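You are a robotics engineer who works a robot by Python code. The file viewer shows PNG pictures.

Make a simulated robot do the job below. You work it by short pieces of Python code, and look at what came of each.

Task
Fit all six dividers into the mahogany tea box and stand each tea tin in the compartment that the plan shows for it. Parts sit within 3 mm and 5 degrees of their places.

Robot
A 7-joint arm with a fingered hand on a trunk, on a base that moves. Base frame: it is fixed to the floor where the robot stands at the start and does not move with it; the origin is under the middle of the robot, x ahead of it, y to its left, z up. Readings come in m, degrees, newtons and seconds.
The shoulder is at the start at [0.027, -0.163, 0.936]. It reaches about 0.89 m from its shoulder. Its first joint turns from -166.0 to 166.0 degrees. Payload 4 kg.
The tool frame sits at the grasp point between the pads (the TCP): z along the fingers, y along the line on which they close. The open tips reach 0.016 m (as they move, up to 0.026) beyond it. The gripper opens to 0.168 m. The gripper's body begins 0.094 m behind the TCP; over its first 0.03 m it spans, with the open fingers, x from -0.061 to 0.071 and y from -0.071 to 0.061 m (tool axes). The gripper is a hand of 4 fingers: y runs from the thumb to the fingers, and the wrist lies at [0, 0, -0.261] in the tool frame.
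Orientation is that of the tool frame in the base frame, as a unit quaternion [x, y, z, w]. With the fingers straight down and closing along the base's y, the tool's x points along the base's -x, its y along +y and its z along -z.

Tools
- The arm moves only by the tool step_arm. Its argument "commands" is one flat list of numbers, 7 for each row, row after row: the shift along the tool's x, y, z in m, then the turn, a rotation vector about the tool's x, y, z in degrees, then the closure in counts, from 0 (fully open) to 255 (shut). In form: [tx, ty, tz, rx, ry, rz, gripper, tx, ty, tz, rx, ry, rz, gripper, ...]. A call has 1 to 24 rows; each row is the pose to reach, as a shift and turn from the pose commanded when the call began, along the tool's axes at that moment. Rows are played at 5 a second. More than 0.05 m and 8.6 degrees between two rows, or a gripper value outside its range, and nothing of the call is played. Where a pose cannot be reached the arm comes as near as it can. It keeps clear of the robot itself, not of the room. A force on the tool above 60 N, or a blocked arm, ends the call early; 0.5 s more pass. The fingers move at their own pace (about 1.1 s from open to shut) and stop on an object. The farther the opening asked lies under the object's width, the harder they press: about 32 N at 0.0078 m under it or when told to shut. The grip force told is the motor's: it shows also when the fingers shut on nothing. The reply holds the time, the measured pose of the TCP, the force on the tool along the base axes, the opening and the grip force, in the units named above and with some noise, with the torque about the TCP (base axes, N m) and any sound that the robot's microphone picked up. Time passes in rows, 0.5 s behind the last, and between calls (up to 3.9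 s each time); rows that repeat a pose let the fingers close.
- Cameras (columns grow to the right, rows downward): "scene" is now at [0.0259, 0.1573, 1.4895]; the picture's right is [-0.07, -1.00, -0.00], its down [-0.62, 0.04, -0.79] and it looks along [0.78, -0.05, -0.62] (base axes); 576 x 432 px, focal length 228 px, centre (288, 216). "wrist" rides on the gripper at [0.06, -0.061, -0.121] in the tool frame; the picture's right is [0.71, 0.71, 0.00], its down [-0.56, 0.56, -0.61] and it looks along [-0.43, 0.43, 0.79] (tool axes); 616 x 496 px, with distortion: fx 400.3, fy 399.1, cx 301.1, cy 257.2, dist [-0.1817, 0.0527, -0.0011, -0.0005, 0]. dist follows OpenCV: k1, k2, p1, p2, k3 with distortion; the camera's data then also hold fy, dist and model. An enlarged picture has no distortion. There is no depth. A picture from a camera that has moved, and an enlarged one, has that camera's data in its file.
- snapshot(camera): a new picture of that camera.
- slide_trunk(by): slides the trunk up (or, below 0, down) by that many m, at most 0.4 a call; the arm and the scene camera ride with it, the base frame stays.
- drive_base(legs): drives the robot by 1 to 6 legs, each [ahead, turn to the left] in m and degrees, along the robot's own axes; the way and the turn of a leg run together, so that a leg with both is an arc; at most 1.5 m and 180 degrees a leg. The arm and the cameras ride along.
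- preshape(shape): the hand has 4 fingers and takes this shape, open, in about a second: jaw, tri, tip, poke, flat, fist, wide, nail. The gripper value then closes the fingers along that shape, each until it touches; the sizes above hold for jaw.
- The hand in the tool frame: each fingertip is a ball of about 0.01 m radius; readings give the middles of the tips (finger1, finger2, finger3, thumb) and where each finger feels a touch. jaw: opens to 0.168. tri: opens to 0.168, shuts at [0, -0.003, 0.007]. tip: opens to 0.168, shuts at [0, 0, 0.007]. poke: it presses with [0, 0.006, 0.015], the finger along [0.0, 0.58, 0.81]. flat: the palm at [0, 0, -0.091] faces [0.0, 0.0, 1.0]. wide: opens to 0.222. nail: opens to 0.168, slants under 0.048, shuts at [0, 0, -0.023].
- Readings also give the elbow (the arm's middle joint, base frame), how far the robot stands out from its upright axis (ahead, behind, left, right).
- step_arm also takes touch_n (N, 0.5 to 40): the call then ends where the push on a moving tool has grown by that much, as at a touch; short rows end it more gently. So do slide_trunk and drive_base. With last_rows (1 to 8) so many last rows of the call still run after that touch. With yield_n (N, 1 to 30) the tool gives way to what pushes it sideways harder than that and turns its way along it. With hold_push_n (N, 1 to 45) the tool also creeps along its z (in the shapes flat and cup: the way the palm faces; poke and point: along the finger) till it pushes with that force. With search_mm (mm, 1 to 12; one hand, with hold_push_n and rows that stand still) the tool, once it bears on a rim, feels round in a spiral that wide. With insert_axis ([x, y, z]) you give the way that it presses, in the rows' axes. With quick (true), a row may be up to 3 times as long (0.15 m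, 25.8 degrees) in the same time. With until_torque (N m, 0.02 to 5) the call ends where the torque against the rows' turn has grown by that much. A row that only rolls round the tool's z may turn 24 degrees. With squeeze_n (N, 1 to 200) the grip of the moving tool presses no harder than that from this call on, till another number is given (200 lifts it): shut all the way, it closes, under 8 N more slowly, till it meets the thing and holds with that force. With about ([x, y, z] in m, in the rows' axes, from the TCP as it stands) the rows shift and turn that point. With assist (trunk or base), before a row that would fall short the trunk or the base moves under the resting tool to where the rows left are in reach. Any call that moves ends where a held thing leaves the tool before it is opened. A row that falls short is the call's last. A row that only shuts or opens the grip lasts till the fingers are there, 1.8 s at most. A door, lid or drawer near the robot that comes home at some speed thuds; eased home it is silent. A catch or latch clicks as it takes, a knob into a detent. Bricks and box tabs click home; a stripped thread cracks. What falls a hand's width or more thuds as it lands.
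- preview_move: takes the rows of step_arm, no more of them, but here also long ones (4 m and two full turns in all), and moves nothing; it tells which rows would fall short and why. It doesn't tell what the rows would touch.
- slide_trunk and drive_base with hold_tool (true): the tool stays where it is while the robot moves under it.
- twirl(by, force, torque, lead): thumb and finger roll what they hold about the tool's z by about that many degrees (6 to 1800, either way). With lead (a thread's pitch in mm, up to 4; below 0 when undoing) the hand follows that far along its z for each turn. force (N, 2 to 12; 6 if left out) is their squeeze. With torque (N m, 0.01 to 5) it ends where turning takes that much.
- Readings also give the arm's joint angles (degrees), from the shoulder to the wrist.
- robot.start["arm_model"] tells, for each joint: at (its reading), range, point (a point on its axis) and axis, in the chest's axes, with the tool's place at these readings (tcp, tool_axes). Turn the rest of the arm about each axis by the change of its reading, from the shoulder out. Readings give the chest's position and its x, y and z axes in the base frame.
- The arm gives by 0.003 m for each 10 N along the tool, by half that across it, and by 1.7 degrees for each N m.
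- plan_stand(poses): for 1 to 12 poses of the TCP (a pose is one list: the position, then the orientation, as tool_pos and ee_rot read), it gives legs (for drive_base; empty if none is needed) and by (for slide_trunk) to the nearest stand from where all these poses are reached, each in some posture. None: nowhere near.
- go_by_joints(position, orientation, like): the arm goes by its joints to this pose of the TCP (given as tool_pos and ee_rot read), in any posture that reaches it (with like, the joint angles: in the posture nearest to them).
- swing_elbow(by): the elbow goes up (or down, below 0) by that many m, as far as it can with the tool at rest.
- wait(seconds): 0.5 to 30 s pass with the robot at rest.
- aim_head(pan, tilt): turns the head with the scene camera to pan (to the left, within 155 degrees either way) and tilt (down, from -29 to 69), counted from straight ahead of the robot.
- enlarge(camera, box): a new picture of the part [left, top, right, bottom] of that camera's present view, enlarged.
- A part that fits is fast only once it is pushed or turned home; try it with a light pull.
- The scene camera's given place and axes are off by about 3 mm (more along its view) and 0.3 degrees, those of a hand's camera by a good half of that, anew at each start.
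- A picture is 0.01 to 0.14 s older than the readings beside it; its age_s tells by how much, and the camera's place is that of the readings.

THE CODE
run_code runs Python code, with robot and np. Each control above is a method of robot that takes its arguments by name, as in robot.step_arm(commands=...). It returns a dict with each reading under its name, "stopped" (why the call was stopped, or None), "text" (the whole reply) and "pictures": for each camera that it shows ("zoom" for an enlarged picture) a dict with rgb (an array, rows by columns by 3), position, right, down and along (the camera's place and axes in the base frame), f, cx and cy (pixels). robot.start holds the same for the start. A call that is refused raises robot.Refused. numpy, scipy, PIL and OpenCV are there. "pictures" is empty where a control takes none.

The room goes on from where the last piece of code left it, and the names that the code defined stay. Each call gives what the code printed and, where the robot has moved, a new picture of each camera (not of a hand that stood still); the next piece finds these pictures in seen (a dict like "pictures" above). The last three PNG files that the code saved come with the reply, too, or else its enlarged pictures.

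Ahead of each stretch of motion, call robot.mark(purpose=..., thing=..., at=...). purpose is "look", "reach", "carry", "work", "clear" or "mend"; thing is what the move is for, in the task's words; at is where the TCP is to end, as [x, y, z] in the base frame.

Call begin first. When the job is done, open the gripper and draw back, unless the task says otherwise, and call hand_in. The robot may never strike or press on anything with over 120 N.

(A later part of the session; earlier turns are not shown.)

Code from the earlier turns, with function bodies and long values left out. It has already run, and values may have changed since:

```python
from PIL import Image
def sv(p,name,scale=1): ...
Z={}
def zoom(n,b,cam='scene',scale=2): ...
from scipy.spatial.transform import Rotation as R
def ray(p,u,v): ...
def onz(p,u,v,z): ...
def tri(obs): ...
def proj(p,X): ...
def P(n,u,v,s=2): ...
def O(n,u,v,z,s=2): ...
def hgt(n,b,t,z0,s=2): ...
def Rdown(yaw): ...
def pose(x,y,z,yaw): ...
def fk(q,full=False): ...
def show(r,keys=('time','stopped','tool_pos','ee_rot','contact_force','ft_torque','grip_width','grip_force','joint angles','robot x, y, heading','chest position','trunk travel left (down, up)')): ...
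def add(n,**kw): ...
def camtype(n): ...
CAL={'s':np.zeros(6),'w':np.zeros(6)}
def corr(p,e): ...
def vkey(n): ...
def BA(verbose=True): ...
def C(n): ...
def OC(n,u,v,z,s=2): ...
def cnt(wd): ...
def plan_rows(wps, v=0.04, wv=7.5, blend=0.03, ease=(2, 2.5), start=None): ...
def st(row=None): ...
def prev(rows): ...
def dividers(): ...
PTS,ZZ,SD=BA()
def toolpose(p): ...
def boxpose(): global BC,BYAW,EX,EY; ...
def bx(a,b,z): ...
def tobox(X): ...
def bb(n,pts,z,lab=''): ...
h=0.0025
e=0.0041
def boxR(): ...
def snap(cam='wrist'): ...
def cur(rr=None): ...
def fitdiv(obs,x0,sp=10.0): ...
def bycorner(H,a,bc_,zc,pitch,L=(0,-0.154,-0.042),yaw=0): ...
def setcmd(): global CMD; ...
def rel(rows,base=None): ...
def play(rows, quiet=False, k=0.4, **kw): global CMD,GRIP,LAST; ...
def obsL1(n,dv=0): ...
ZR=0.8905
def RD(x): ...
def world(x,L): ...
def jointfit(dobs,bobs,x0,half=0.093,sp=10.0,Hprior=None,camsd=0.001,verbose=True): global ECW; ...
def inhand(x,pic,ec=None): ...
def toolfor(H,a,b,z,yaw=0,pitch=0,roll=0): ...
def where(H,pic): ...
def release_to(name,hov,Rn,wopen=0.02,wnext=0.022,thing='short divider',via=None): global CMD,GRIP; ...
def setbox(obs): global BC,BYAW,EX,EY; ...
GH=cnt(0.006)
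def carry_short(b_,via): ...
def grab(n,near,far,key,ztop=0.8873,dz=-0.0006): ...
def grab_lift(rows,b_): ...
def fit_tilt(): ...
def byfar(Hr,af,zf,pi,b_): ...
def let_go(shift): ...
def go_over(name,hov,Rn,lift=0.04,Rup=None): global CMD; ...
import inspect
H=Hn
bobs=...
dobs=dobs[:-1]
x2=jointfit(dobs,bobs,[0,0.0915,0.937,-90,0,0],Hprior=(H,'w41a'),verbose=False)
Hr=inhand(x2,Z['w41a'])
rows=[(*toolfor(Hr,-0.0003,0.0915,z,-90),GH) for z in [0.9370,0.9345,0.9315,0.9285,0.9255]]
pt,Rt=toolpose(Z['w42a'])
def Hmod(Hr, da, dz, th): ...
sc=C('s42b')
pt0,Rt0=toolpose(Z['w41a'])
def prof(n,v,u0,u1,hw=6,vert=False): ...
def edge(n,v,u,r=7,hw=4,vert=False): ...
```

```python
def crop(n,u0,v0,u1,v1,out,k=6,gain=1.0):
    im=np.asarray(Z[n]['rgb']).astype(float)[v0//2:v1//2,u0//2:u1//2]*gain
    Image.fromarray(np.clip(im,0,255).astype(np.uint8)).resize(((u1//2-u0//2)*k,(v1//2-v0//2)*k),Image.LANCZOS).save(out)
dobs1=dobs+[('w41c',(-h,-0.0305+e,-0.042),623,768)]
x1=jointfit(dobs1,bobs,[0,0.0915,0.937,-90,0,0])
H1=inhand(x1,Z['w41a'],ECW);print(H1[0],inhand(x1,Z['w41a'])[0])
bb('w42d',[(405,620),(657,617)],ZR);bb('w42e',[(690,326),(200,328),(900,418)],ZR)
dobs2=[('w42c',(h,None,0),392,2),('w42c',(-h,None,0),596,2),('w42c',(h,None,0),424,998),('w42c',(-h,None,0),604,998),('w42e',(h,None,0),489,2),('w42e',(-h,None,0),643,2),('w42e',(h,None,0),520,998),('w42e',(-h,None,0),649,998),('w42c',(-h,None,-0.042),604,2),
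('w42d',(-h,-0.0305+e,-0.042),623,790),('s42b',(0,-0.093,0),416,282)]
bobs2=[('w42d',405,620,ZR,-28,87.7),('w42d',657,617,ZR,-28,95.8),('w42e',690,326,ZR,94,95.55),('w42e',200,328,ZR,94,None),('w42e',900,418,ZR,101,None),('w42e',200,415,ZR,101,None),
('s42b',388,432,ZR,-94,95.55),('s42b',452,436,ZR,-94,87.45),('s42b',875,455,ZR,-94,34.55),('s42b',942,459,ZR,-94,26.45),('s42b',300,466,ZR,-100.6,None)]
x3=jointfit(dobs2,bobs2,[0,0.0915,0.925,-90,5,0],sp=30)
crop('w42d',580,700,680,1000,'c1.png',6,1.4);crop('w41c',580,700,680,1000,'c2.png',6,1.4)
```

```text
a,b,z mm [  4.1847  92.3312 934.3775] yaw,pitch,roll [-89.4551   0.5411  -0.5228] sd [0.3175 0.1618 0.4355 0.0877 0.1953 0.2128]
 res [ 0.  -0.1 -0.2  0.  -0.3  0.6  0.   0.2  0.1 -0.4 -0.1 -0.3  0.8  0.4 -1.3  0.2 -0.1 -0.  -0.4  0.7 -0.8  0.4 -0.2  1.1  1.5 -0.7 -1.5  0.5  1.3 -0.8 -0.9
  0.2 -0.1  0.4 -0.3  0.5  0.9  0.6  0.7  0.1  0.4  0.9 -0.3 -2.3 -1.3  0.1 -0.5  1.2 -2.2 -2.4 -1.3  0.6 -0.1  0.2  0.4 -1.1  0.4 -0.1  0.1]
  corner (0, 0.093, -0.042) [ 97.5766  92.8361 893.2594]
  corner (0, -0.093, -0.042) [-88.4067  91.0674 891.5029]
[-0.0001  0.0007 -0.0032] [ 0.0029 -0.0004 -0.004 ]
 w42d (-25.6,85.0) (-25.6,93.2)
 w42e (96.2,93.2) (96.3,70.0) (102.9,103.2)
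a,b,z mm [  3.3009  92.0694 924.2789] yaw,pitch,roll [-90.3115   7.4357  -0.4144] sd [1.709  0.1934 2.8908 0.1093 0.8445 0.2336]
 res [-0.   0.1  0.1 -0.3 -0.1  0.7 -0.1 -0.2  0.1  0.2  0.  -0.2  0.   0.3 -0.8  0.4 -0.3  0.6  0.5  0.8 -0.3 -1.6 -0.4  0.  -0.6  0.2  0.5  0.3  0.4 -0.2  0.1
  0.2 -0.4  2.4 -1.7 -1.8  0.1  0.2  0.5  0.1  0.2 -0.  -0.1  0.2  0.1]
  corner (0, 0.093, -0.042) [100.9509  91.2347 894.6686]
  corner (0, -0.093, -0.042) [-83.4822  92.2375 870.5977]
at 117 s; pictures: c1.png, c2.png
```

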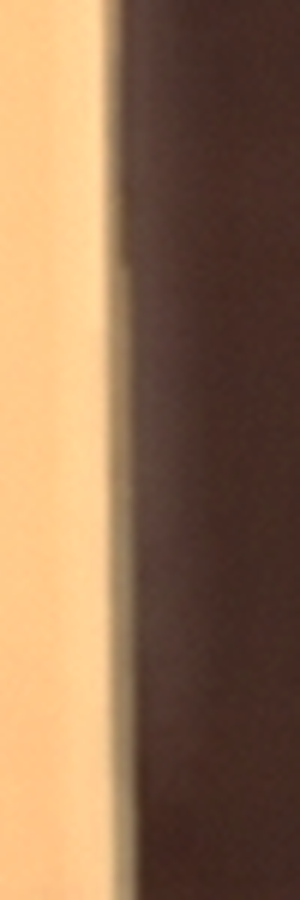

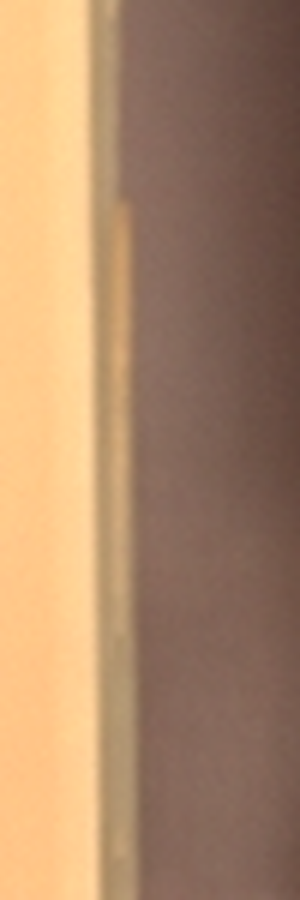

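```python
dobs2[-2]=('w42d',(-h,-0.0305+e,-0.042),623,765)
x3=jointfit(dobs2,bobs2,[0,0.0915,0.925,-90,5,0],sp=30,verbose=False)
pt,Rt=toolpose(Z['w42a'])
H1r=inhand(x1,Z['w41a'])
for gp in [0,0.009]:
  for th in [4,5,6,7]:
    g_=H1r[0]+H1r[1].apply([0,gp,-0.006]);Rr=H1r[1]*R.from_euler('x',th,degrees=True)*H1r[1].inv();Hm=(g_+Rr.apply(H1r[0]-g_),Rr*H1r[1])
    W=lambda L:pt+Rt.apply(Hm[0]+Hm[1].apply(L))
    print(gp,th,where(Hm,Z['w42a'])[4],'far bottom',tobox(W([0,0.092,-0.042]))*1000,'near top px',proj(sc,W([0,-0.093,0]))[0]*2,'notch',proj(corr(Z['w42d'],CAL['w']+ECW),W([-h,-0.0305+e,-0.042]))[0]*2)
```

```text
a,b,z mm [  2.7123  92.0655 924.2139] yaw,pitch,roll [-90.3226   6.9494  -0.4154] sd [1.6855 0.1932 2.8795 0.1089 0.8437 0.2334]
  corner (0, 0.093, -0.042) [100.1074  91.2125 893.7759]
  corner (0, -0.093, -0.042) [-84.5232  92.2522 871.2712]
part a,b,z [  4.1458  90.8709 922.5357] yaw,pitch,roll [-90.2687   5.0186  -0.0507]
0 4 5.018646434166981 far bottom [ 99.4661  90.3867 888.7449] near top px [427.9827 270.4265] notch [597.6387 753.5521]
part a,b,z [  4.0416  90.8714 922.5256] yaw,pitch,roll [-90.2678   6.0186  -0.0507]
0 5 6.018646042585423 far bottom [ 99.937   90.386  890.4036] near top px [427.9351 279.2141] notch [598.0491 767.2553]
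part a,b,z [  3.9376  90.8718 922.5138] yaw,pitch,roll [-90.2669   7.0186  -0.0509]
0 6 7.018645649559944 far bottom [100.379   90.3853 892.0702] near top px [427.9025 287.8064] notch [598.455  781.1503]
part a,b,z [  3.8337  90.8723 922.5001] yaw,pitch,roll [-90.266    8.0186  -0.051 ]
0 7 8.018645254841596 far bottom [100.7918  90.3848 893.7443] near top px [427.8851 296.2011] notch [598.8566 795.2319]
part a,b,z [  4.1789  90.8702 921.9084] yaw,pitch,roll [-90.2687   5.0186  -0.0507]
0.009 4 5.018646434166981 far bottom [ 99.4991  90.386  888.1176] near top px [427.9712 273.7423] notch [597.8543 747.6586]
part a,b,z [  4.0898  90.8704 921.742 ] yaw,pitch,roll [-90.2678   6.0186  -0.0507]
0.009 5 6.018646042585423 far bottom [ 99.9852  90.385  889.6199] near top px [427.9244 283.3052] notch [598.3183 760.062 ]
part a,b,z [  4.0036  90.8707 921.574 ] yaw,pitch,roll [-90.2669   7.0186  -0.0509]
0.009 6 7.018645649559944 far bottom [100.445   90.3842 891.1305] near top px [427.8941 292.6511] notch [598.7778 772.7236]
part a,b,z [  3.9203  90.871  921.4046] yaw,pitch,roll [-90.266    8.0186  -0.051 ]
0.009 7 8.018645254841596 far bottom [100.8784  90.3835 892.6488] near top px [427.8803 301.7772] notch [599.2328 785.6364]
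at 117 s; pictures: none, as the robot has not moved
```

```python
Hr=inhand(np.array([0.004,0.09205,0.9222,-90.32,6.3,-0.3]),Z['w42a'])
setcmd()
seq=[(0.1000,0.8915,4.8),(0.0995,0.8922,2.6),(0.0975,0.8927,0.9),(0.094,0.8927,0.5),(0.0920,0.8920,0.5),(0.0920,0.8895,0.4),(0.0920,0.8865,0.2),(0.0920,0.8850,0.2)]
rows=[(*byfar(Hr,af+0.001,zf,pi,0.0915),GH) for af,zf,pi in seq]
if 'every row' in prev(rows):
    robot.mark(purpose='mend',thing='short divider',at=list(rows[-1][0]))
    play(rows,touch_n=4);where(Hr,snap())
    zoom('s43b',[280,244,312,268],'scene');zoom('w43b',[265,300,345,410],'wrist');zoom('w43d',[265,80,345,160],'wrist')
```

```text
8 rows: every row is in reach
fingertips at the last pose, as now bent (base frame): [[0.996, -0.007, 0.92], [1.013, -0.013, 0.918], [1.007, -0.03, 0.919], [0.99, -0.025, 0.919]]
t=118.8 stop=None p=[ 1.0013 -0.0197  0.9219] F=[3.4, -0.4, -0.1] T=[0.01, 0.01, 0.01] w=0.0203 gf=15.9 q=[-9.0, 3.1, 65.5, 32.3, -9.5, 88.2, -21.0] chest z=1.1082 err mm=[ 0.2977 -0.8809 -0.9759] deg=[-0.0301  0.5064 -0.0569]
    fingertips: [[0.0123, 0.0, 0.0033], [-0.0002, 0.0131, 0.0031], [-0.0124, 0.0002, 0.0031], [0.0001, -0.0134, 0.0035]] | touch: [[0.0076, -0.0035, 0.0029], [-0.0041, 0.0086, 0.003], [-0.0073, 0.0037, 0.003], [0.0048, -0.0089, 0.0035]] | joints allow a turn about the tool's z of: [220.0, -160.0]
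part a,b,z [  0.4424  90.7678 925.71  ] yaw,pitch,roll [-90.057   -0.2726  -0.1843]
at 119 s; pictures: scene, wrist, s43b.png, w43b.png, w43d.png
```

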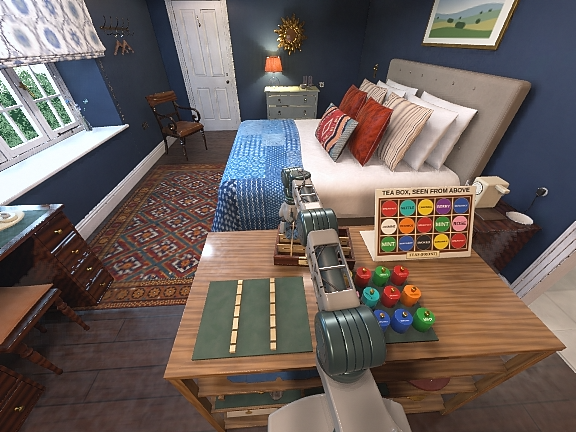

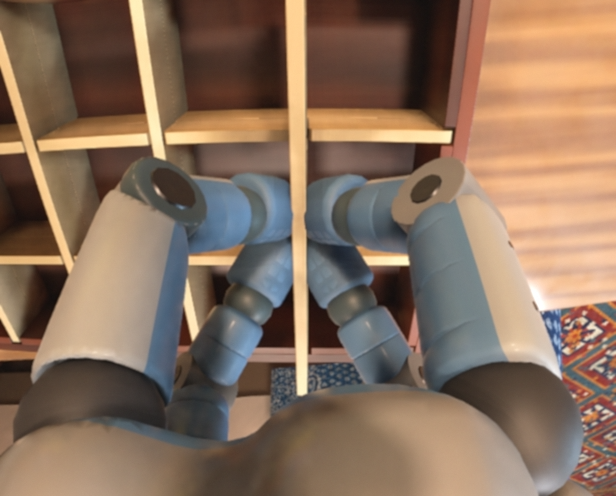

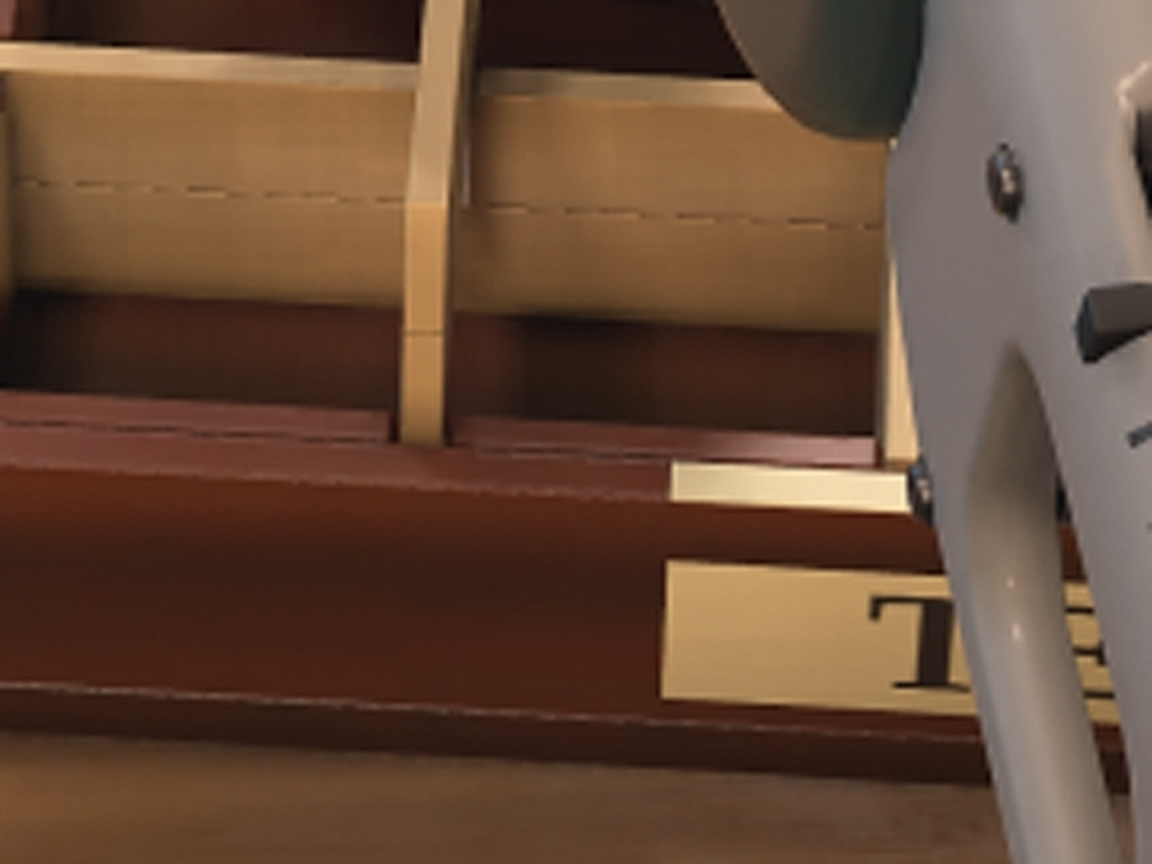

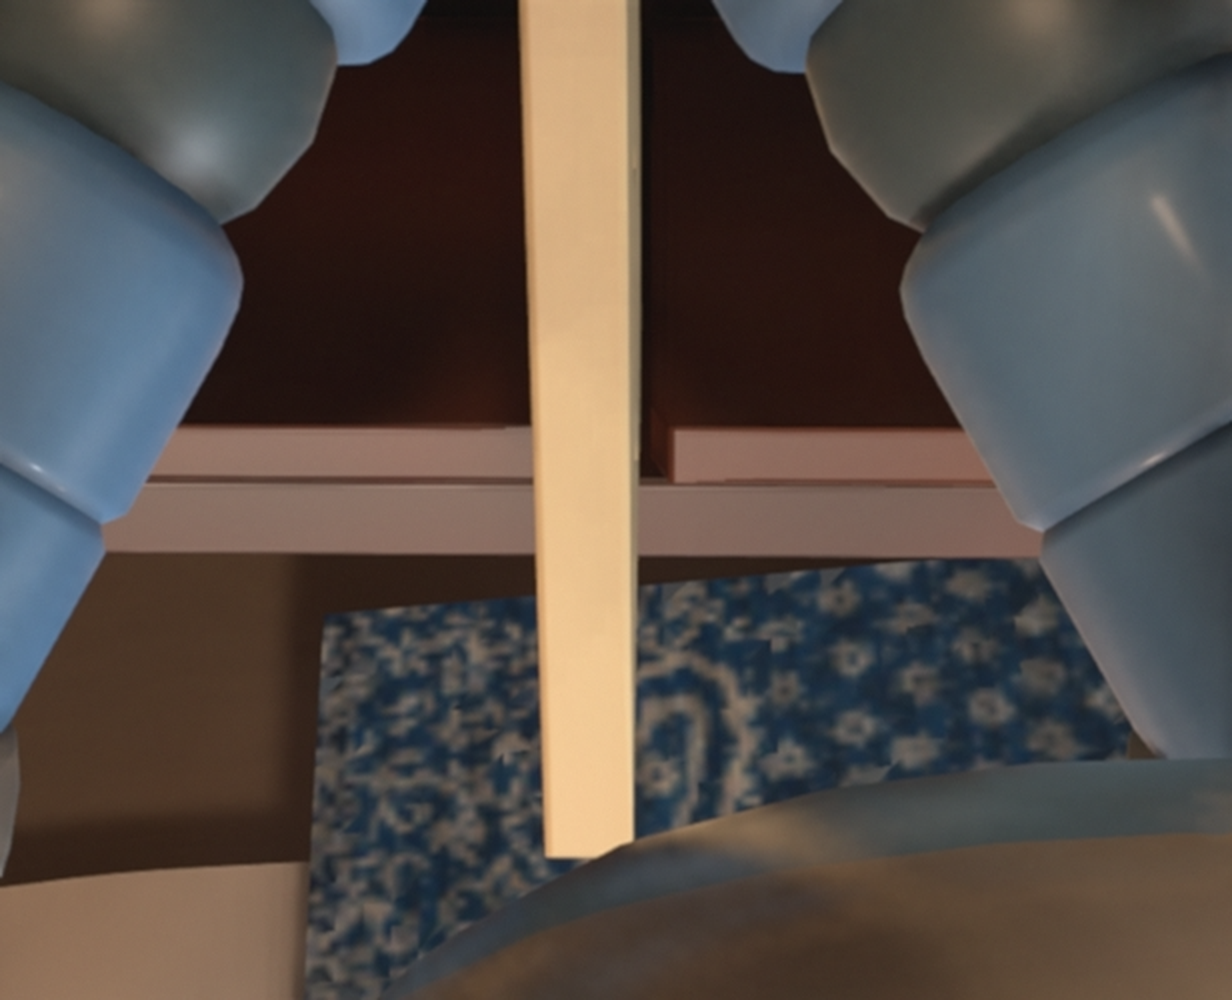

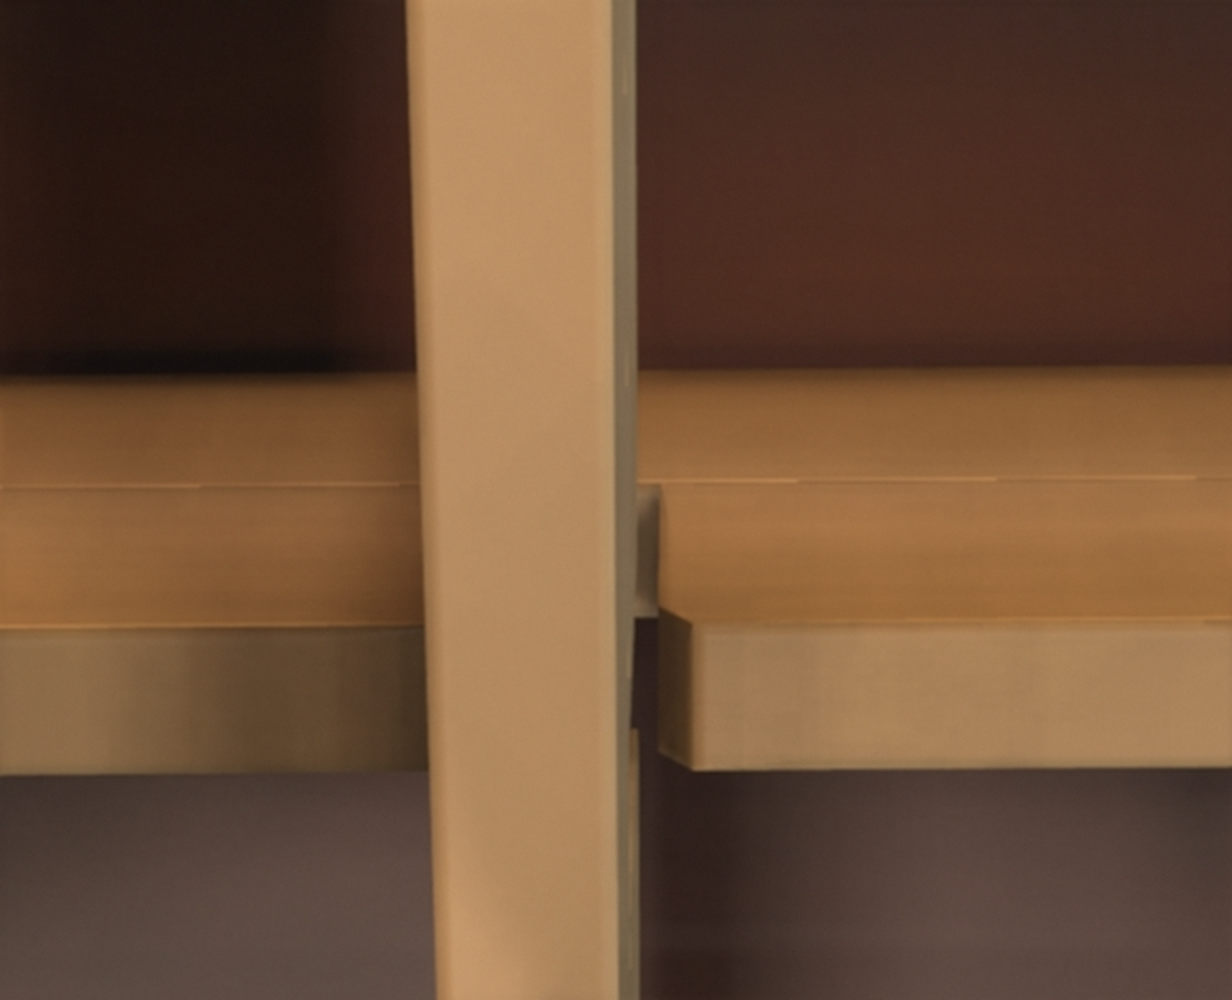

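```python
dobs3=[('w43d',(h,None,0),406,2),('w43d',(-h,None,0),611,2),('w43d',(h,None,0),436,998),('w43d',(-h,None,0),617,998),('w43b',(h,None,0),519,2),('w43b',(-h,None,0),627,2),('w43b',(h,0.0925,0),546,857),('w43d',(-h,None,-0.042),636,2),
('w43d',(-h,-0.0305+e,-0.042),638,729),('s43b',(0,-0.093,0),427,203),('s43b',(0,-0.093,-0.021),424,332)]
bobs3=[('w43d',694,770,ZR,-28,95.8),('w43d',100,773,ZR,-28,None),('w43b',675,483,ZR,94,95.55),('w43b',200,483,ZR,94,None),('w43b',900,556,ZR,101,None),('w43b',200,552,ZR,101,None),
('s43b',388,441,ZR,-94,95.55),('s43b',452,445,ZR,-94,87.45),('s43b',875,464,ZR,-94,34.55),('s43b',300,475,ZR,-100.6,None)]
x4=jointfit(dobs3,bobs3,[0,0.0915,0.925,-90,0,0],sp=30)
bb('s43b',[(388,441),(452,445)],ZR);bb('s42b',[(388,432),(452,436)],ZR)
Hr=inhand(x4,Z['w43b']);print(Hr[0],Hr[1].as_euler('ZXY',degrees=True))
```

```text
a,b,z mm [  0.7661  90.7649 925.8791] yaw,pitch,roll [-90.2117  -3.2012   0.4811] sd [0.3465 0.1862 0.4633 0.1068 0.1752 0.2277]
 res [ 0.1  0.1 -0.  -0.1 -0.2  0.1 -0.  -0.   0.2  0.  -0.  -0.1  0.5 -0.2 -0.6  0.6 -0.5  0.1  0.7 -0.1  1.  -0.6 -1.6 -0.3  0.  -0.5  0.2  0.6  0.3  0.2 -0.1
  0.5  2.4 -1.6 -2.   0.1  0.6 -0.1  0.1  0.2 -0.  -0.1  0.1  0. ]
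  corner (0, 0.093, -0.042) [ 91.2764  90.7831 878.7527]
  corner (0, -0.093, -0.042) [-94.4321  91.4693 889.1395]
 s43b (-93.7,95.8) (-93.8,87.8)
 s42b (-93.8,95.8) (-93.9,87.8)
[ 0.0039  0.0002 -0.0038] [  44.0951   -2.563  -178.438 ]
at 119 s; pictures: none, as the robot has not moved
```

```python
setcmd()
seq=[(0.0013,0.9248,-2.2),(0.0008,0.9225,-0.8),(0.0003,0.9190,0),(0.0003,0.9150,0),(0.0003,0.9110,0),(0.0003,0.9075,0),(0.0003,0.9050,0)]
rows=[(*toolfor(Hr,a_,0.0913,z_,-90,pi),GH) for a_,z_,pi in seq]
robot.mark(purpose='carry',thing='short divider',at=list(rows[-1][0]))
play(rows,touch_n=5);where(Hr,snap())
zoom('s44b',[280,244,312,268],'scene');zoom('w44b',[265,300,345,410],'wrist');zoom('w44a',[170,0,430,400],'wrist')
```

```text
t=120.6 stop=None p=[ 1.0019 -0.0173  0.9013] F=[-1.0, 0.4, 1.3] T=[-0.02, 0.02, -0.01] w=0.0203 gf=15.6 q=[-1.6, -8.9, 59.5, 47.4, 2.3, 76.0, -28.3] chest z=1.1082 err mm=[0.7028 1.8495 0.1833] deg=[ 0.1855 -0.1067  0.1703]
    fingertips: [[0.0123, 0.0, 0.0033], [-0.0002, 0.0131, 0.0031], [-0.0124, 0.0002, 0.0031], [0.0001, -0.0134, 0.0035]] | touch: [[0.0089, -0.0043, 0.0031], [-0.0042, 0.0081, 0.0026], [-0.0083, 0.0039, 0.0033], [0.005, -0.0083, 0.0031]] | joints allow a turn about the tool's z of: [240.0, -190.0]
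part a,b,z [  0.3891  93.2547 905.1927] yaw,pitch,roll [-89.8297   0.0449   0.2093]
at 121 s; pictures: scene, wrist, s44b.png, w44b.png, w44a.png
```

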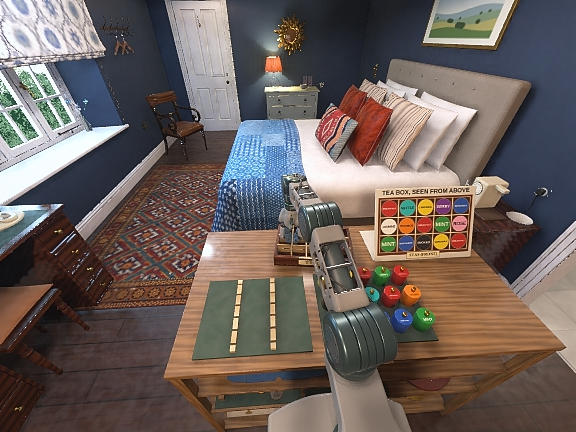

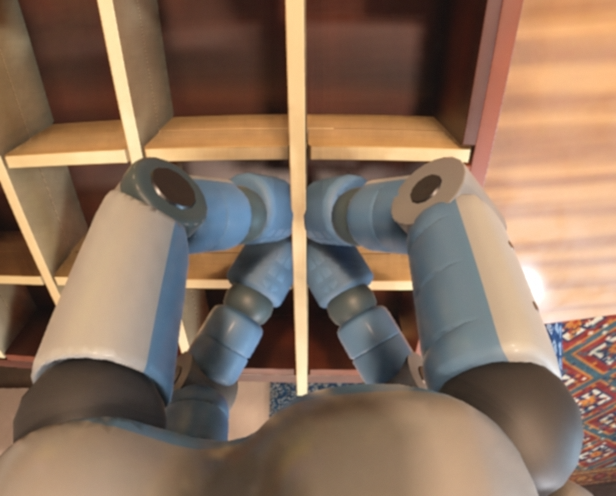

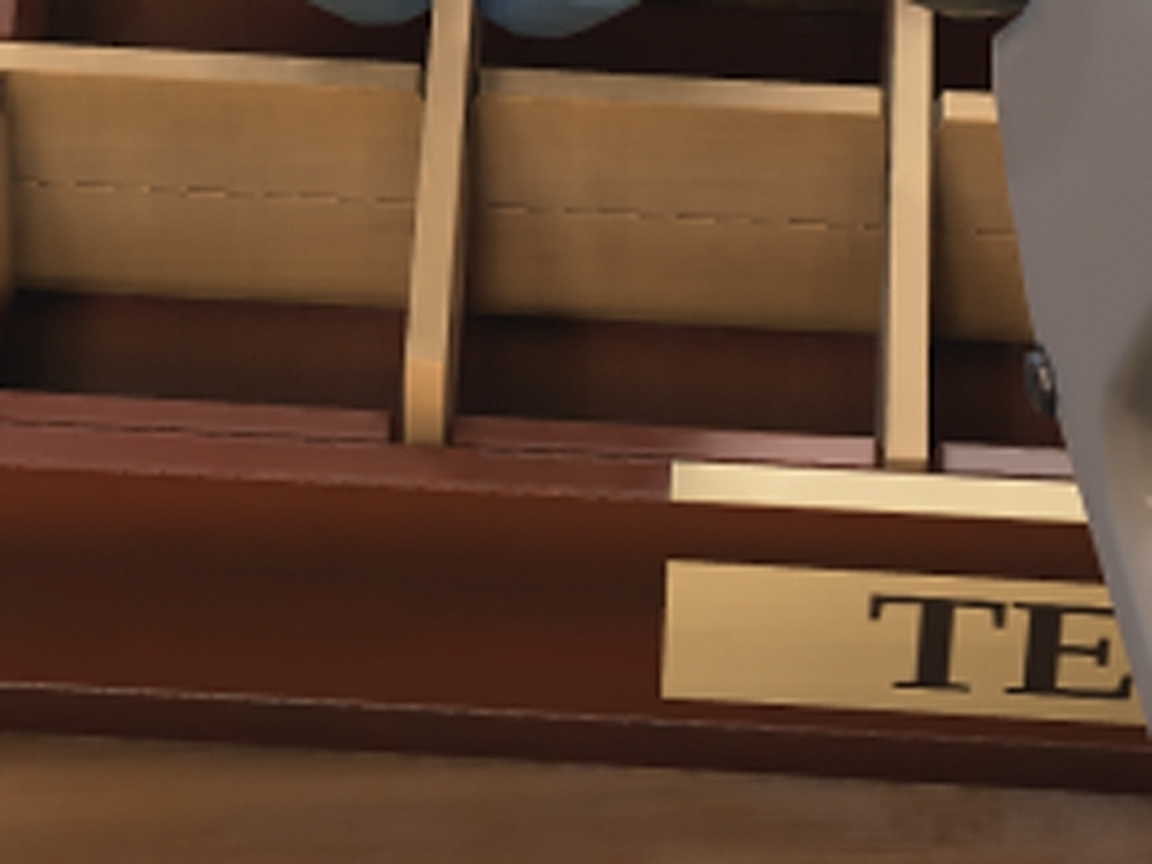

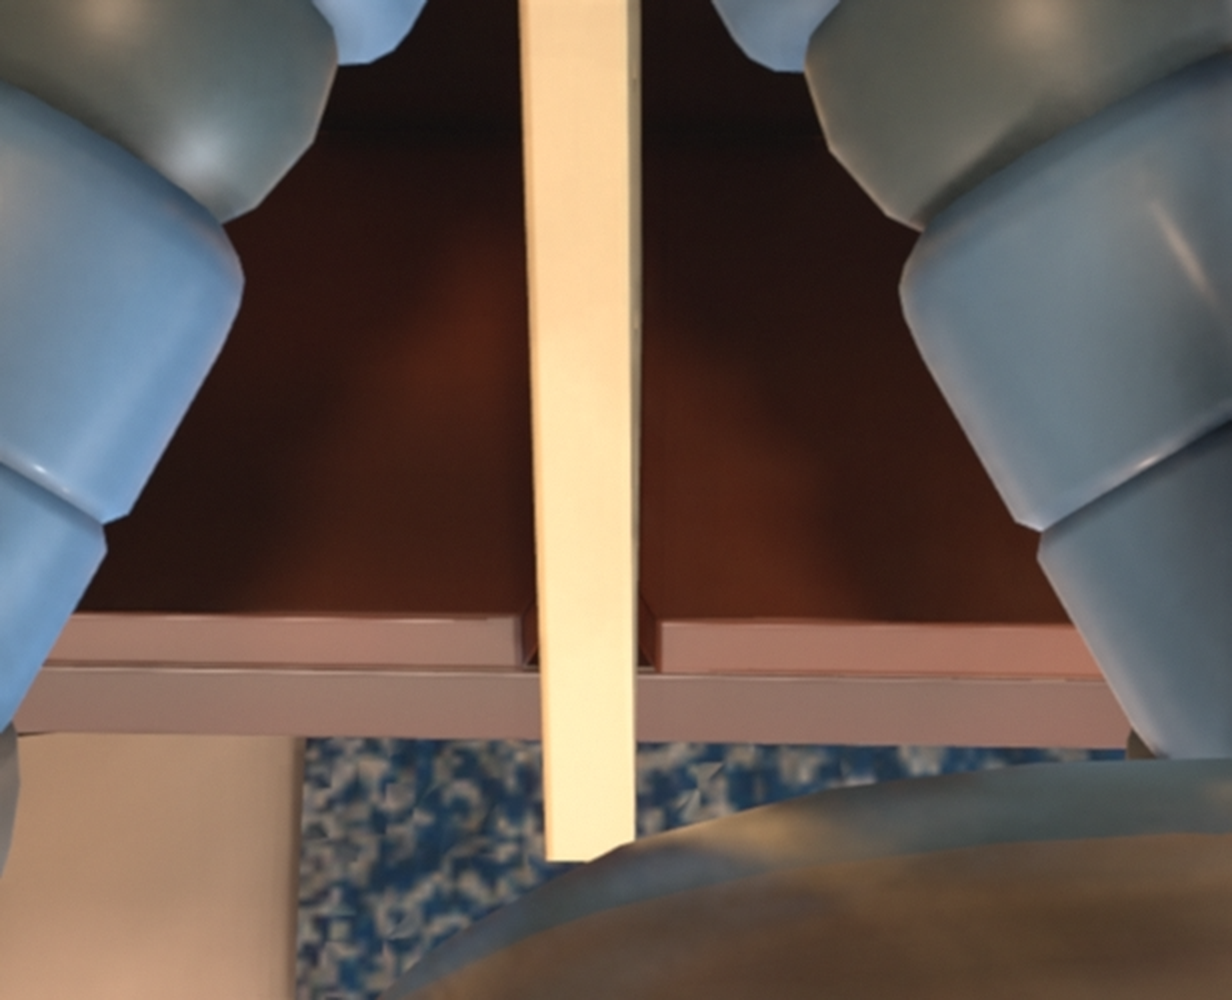

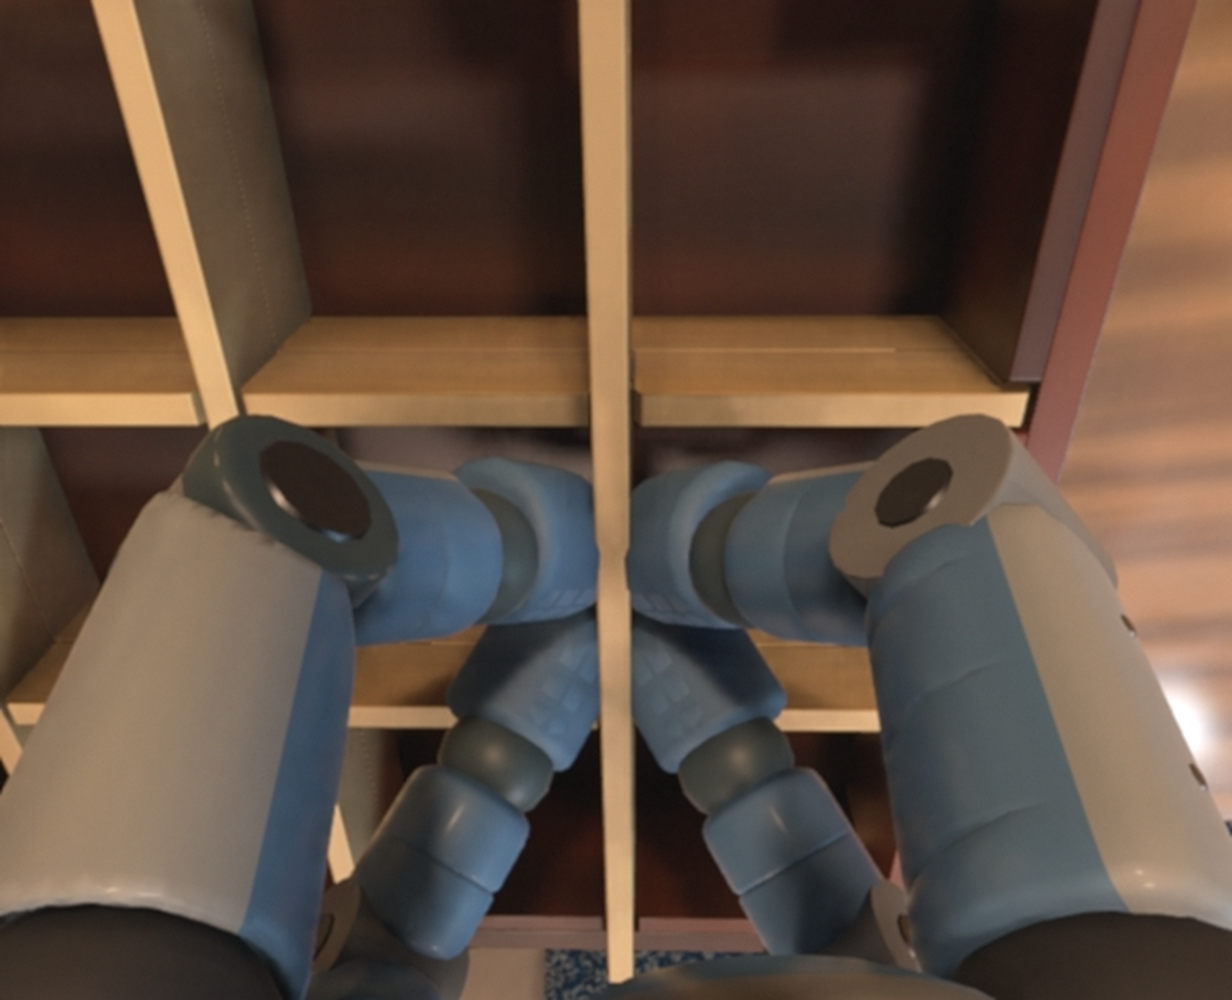

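```python
let_go(np.array([0,0,0.005]))
zoom('s45b',[270,225,330,270],'scene');zoom('w45a',[170,0,430,400],'wrist')
```

```text
t=122.3 stop=None p=[ 1.0022 -0.0188  0.907 ] F=[0.4, 0.0, -0.4] T=[0.0, 0.02, -0.04] w=0.0314 gf=0.2 q=[-1.7, -8.8, 59.1, 47.1, 2.4, 76.6, -28.5] chest z=1.1082 err mm=[ 0.2887 -1.5751  0.6311] deg=[-0.0257 -0.0902 -0.0147]
    fingertips: [[0.024, 0.0002, 0.0059], [0.0005, 0.0243, 0.0056], [-0.0245, 0.0006, 0.0061], [-0.0001, -0.0237, 0.0062]] | joints allow a turn about the tool's z of: [240.0, -180.0]
at 122 s; pictures: scene, wrist, s45b.png, w45a.png
```

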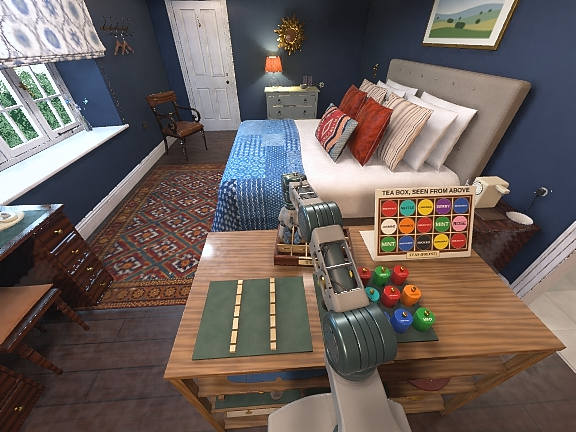

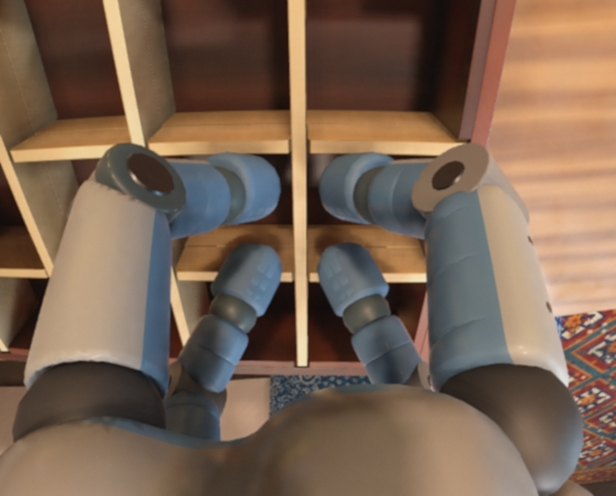

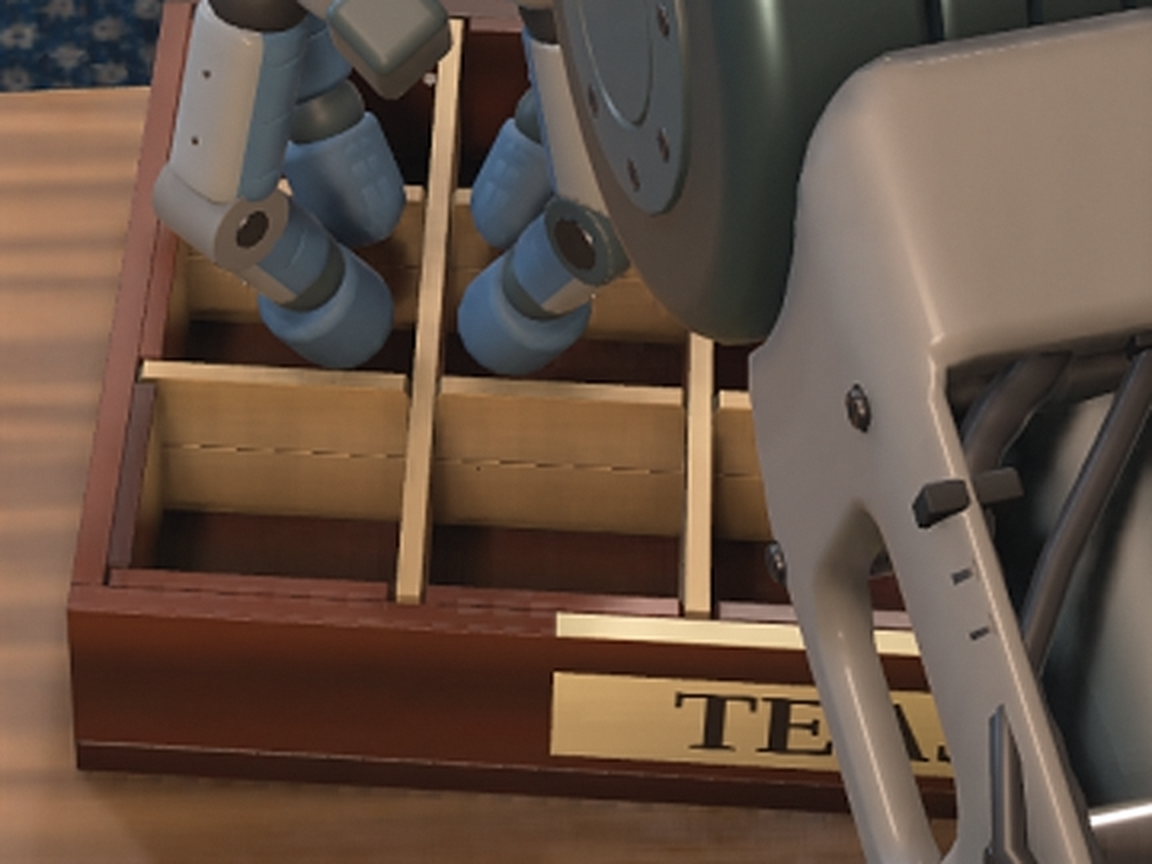

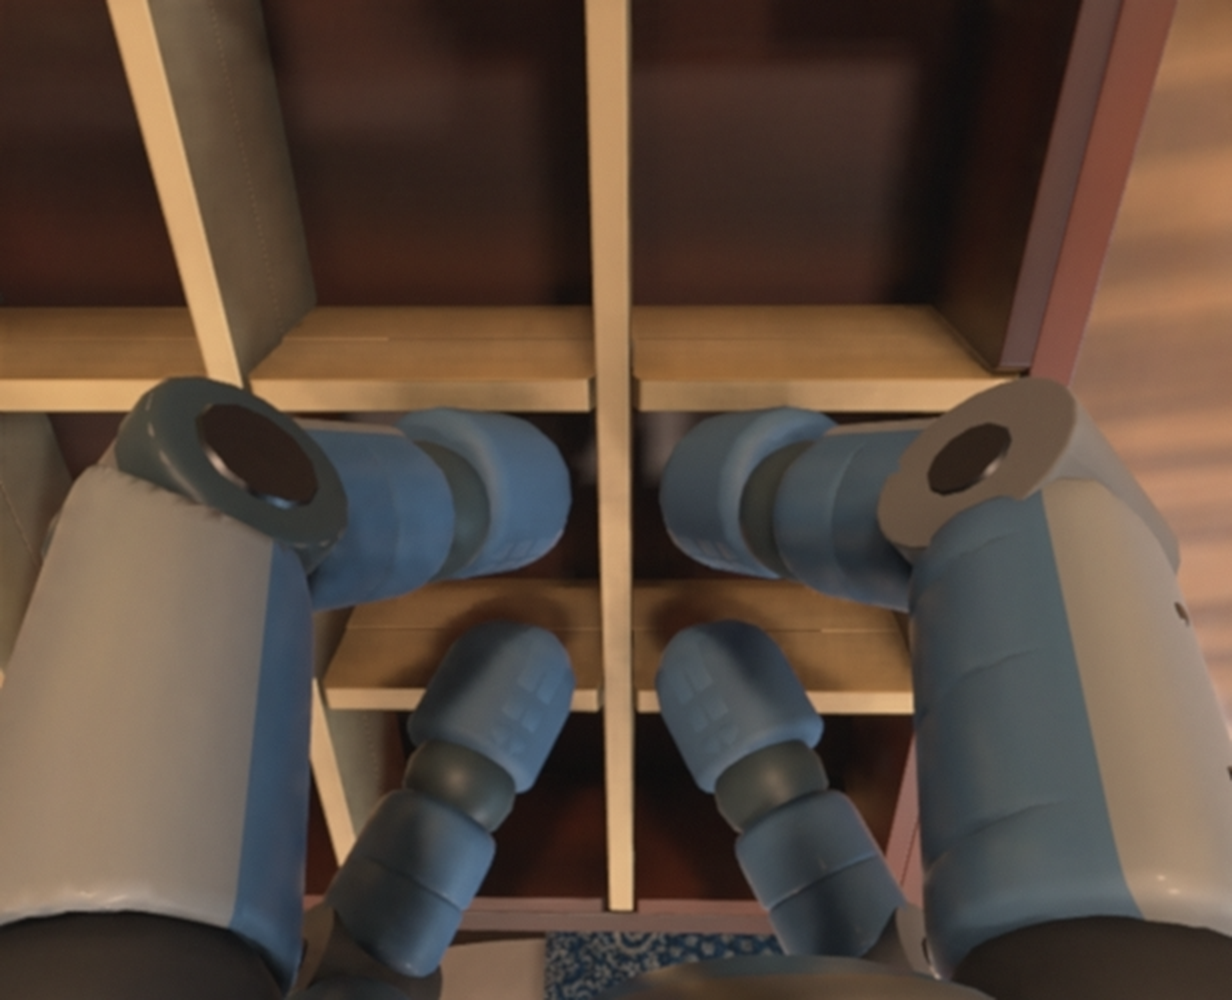

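```python
import cv2
print({k:np.round(v,4) for k,v in PTS.items() if k.startswith('k_')})
print([k for k in Z if not k.startswith('w')])
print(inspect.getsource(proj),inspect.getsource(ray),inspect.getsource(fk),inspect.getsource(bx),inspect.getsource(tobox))
def topview(pc,c0,size,z,res=0.0004,yaw=0):
    # view from above, robot's forward (rotated by yaw) is up
    n0,n1=int(size[0]/res),int(size[1]/res)
    f_=np.array([np.cos(np.radians(yaw)),np.sin(np.radians(yaw)),0]);l_=np.array([-f_[1],f_[0],0])
    ii,jj=np.mgrid[0:n0,0:n1]
    X=np.r_[c0[:2],z]+((n0/2-ii)*res)[...,None]*f_+((n1/2-jj)*res)[...,None]*l_
    uv=proj(pc,X.reshape(-1,3)).reshape(n0,n1,2).astype(np.float32)
    return cv2.remap(np.asarray(pc['rgb']).astype(np.uint8),uv[...,0]-0.5,uv[...,1]-0.5,cv2.INTER_CUBIC)
zoom('s45t',[350,255,446,340],'scene')
Image.fromarray(topview(C('s39b'),[0.70,-0.2],(0.28,0.42),0.904,yaw=-10)).save('c1.png')
Image.fromarray(topview(C('s45t'),[0.68,-0.27],(0.28,0.36),0.904,yaw=-10)).save('c2.png')
```

```text
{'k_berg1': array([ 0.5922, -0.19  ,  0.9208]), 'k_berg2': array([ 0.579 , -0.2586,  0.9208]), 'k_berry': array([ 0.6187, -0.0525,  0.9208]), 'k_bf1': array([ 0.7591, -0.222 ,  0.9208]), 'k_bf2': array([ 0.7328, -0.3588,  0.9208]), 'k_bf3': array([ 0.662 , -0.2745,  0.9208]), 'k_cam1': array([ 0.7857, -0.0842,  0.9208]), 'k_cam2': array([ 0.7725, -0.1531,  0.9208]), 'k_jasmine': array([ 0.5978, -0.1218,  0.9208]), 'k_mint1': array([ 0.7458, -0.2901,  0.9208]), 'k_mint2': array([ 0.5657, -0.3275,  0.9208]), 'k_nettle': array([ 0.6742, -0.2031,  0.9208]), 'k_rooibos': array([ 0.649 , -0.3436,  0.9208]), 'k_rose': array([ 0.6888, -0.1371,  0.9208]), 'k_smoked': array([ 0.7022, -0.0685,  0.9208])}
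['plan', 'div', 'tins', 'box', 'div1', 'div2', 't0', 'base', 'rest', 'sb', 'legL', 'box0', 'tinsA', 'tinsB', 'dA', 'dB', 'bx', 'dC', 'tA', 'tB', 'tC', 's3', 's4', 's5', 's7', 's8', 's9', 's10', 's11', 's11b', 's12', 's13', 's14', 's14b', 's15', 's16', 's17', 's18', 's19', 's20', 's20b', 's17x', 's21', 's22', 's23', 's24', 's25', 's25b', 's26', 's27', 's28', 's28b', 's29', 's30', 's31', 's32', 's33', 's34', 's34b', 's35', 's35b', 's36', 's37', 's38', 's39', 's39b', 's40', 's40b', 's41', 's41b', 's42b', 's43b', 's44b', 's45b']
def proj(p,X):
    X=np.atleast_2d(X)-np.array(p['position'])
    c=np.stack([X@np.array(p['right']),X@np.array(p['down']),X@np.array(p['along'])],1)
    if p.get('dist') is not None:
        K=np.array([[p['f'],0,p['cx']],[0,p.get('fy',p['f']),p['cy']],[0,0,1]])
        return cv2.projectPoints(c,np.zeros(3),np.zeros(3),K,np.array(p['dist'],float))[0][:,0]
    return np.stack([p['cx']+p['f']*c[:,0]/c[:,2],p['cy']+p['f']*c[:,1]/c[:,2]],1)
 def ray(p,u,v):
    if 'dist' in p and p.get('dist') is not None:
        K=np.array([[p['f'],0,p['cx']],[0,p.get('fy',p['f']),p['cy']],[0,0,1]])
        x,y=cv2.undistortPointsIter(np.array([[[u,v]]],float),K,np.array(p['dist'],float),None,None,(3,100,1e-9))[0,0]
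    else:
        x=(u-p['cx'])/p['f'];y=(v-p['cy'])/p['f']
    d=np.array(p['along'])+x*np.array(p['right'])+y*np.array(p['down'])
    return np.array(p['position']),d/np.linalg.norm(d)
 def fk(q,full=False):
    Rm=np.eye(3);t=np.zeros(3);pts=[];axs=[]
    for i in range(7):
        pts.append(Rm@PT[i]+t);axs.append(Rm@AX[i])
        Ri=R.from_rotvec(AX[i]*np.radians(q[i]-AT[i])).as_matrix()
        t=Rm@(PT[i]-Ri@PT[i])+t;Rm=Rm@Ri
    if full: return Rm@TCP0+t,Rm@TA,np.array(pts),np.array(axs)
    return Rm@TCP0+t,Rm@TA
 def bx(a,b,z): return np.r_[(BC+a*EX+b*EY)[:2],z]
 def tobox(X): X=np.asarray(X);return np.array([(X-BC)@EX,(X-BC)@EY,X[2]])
at 122 s; pictures: s45t.png, c1.png, c2.png
```

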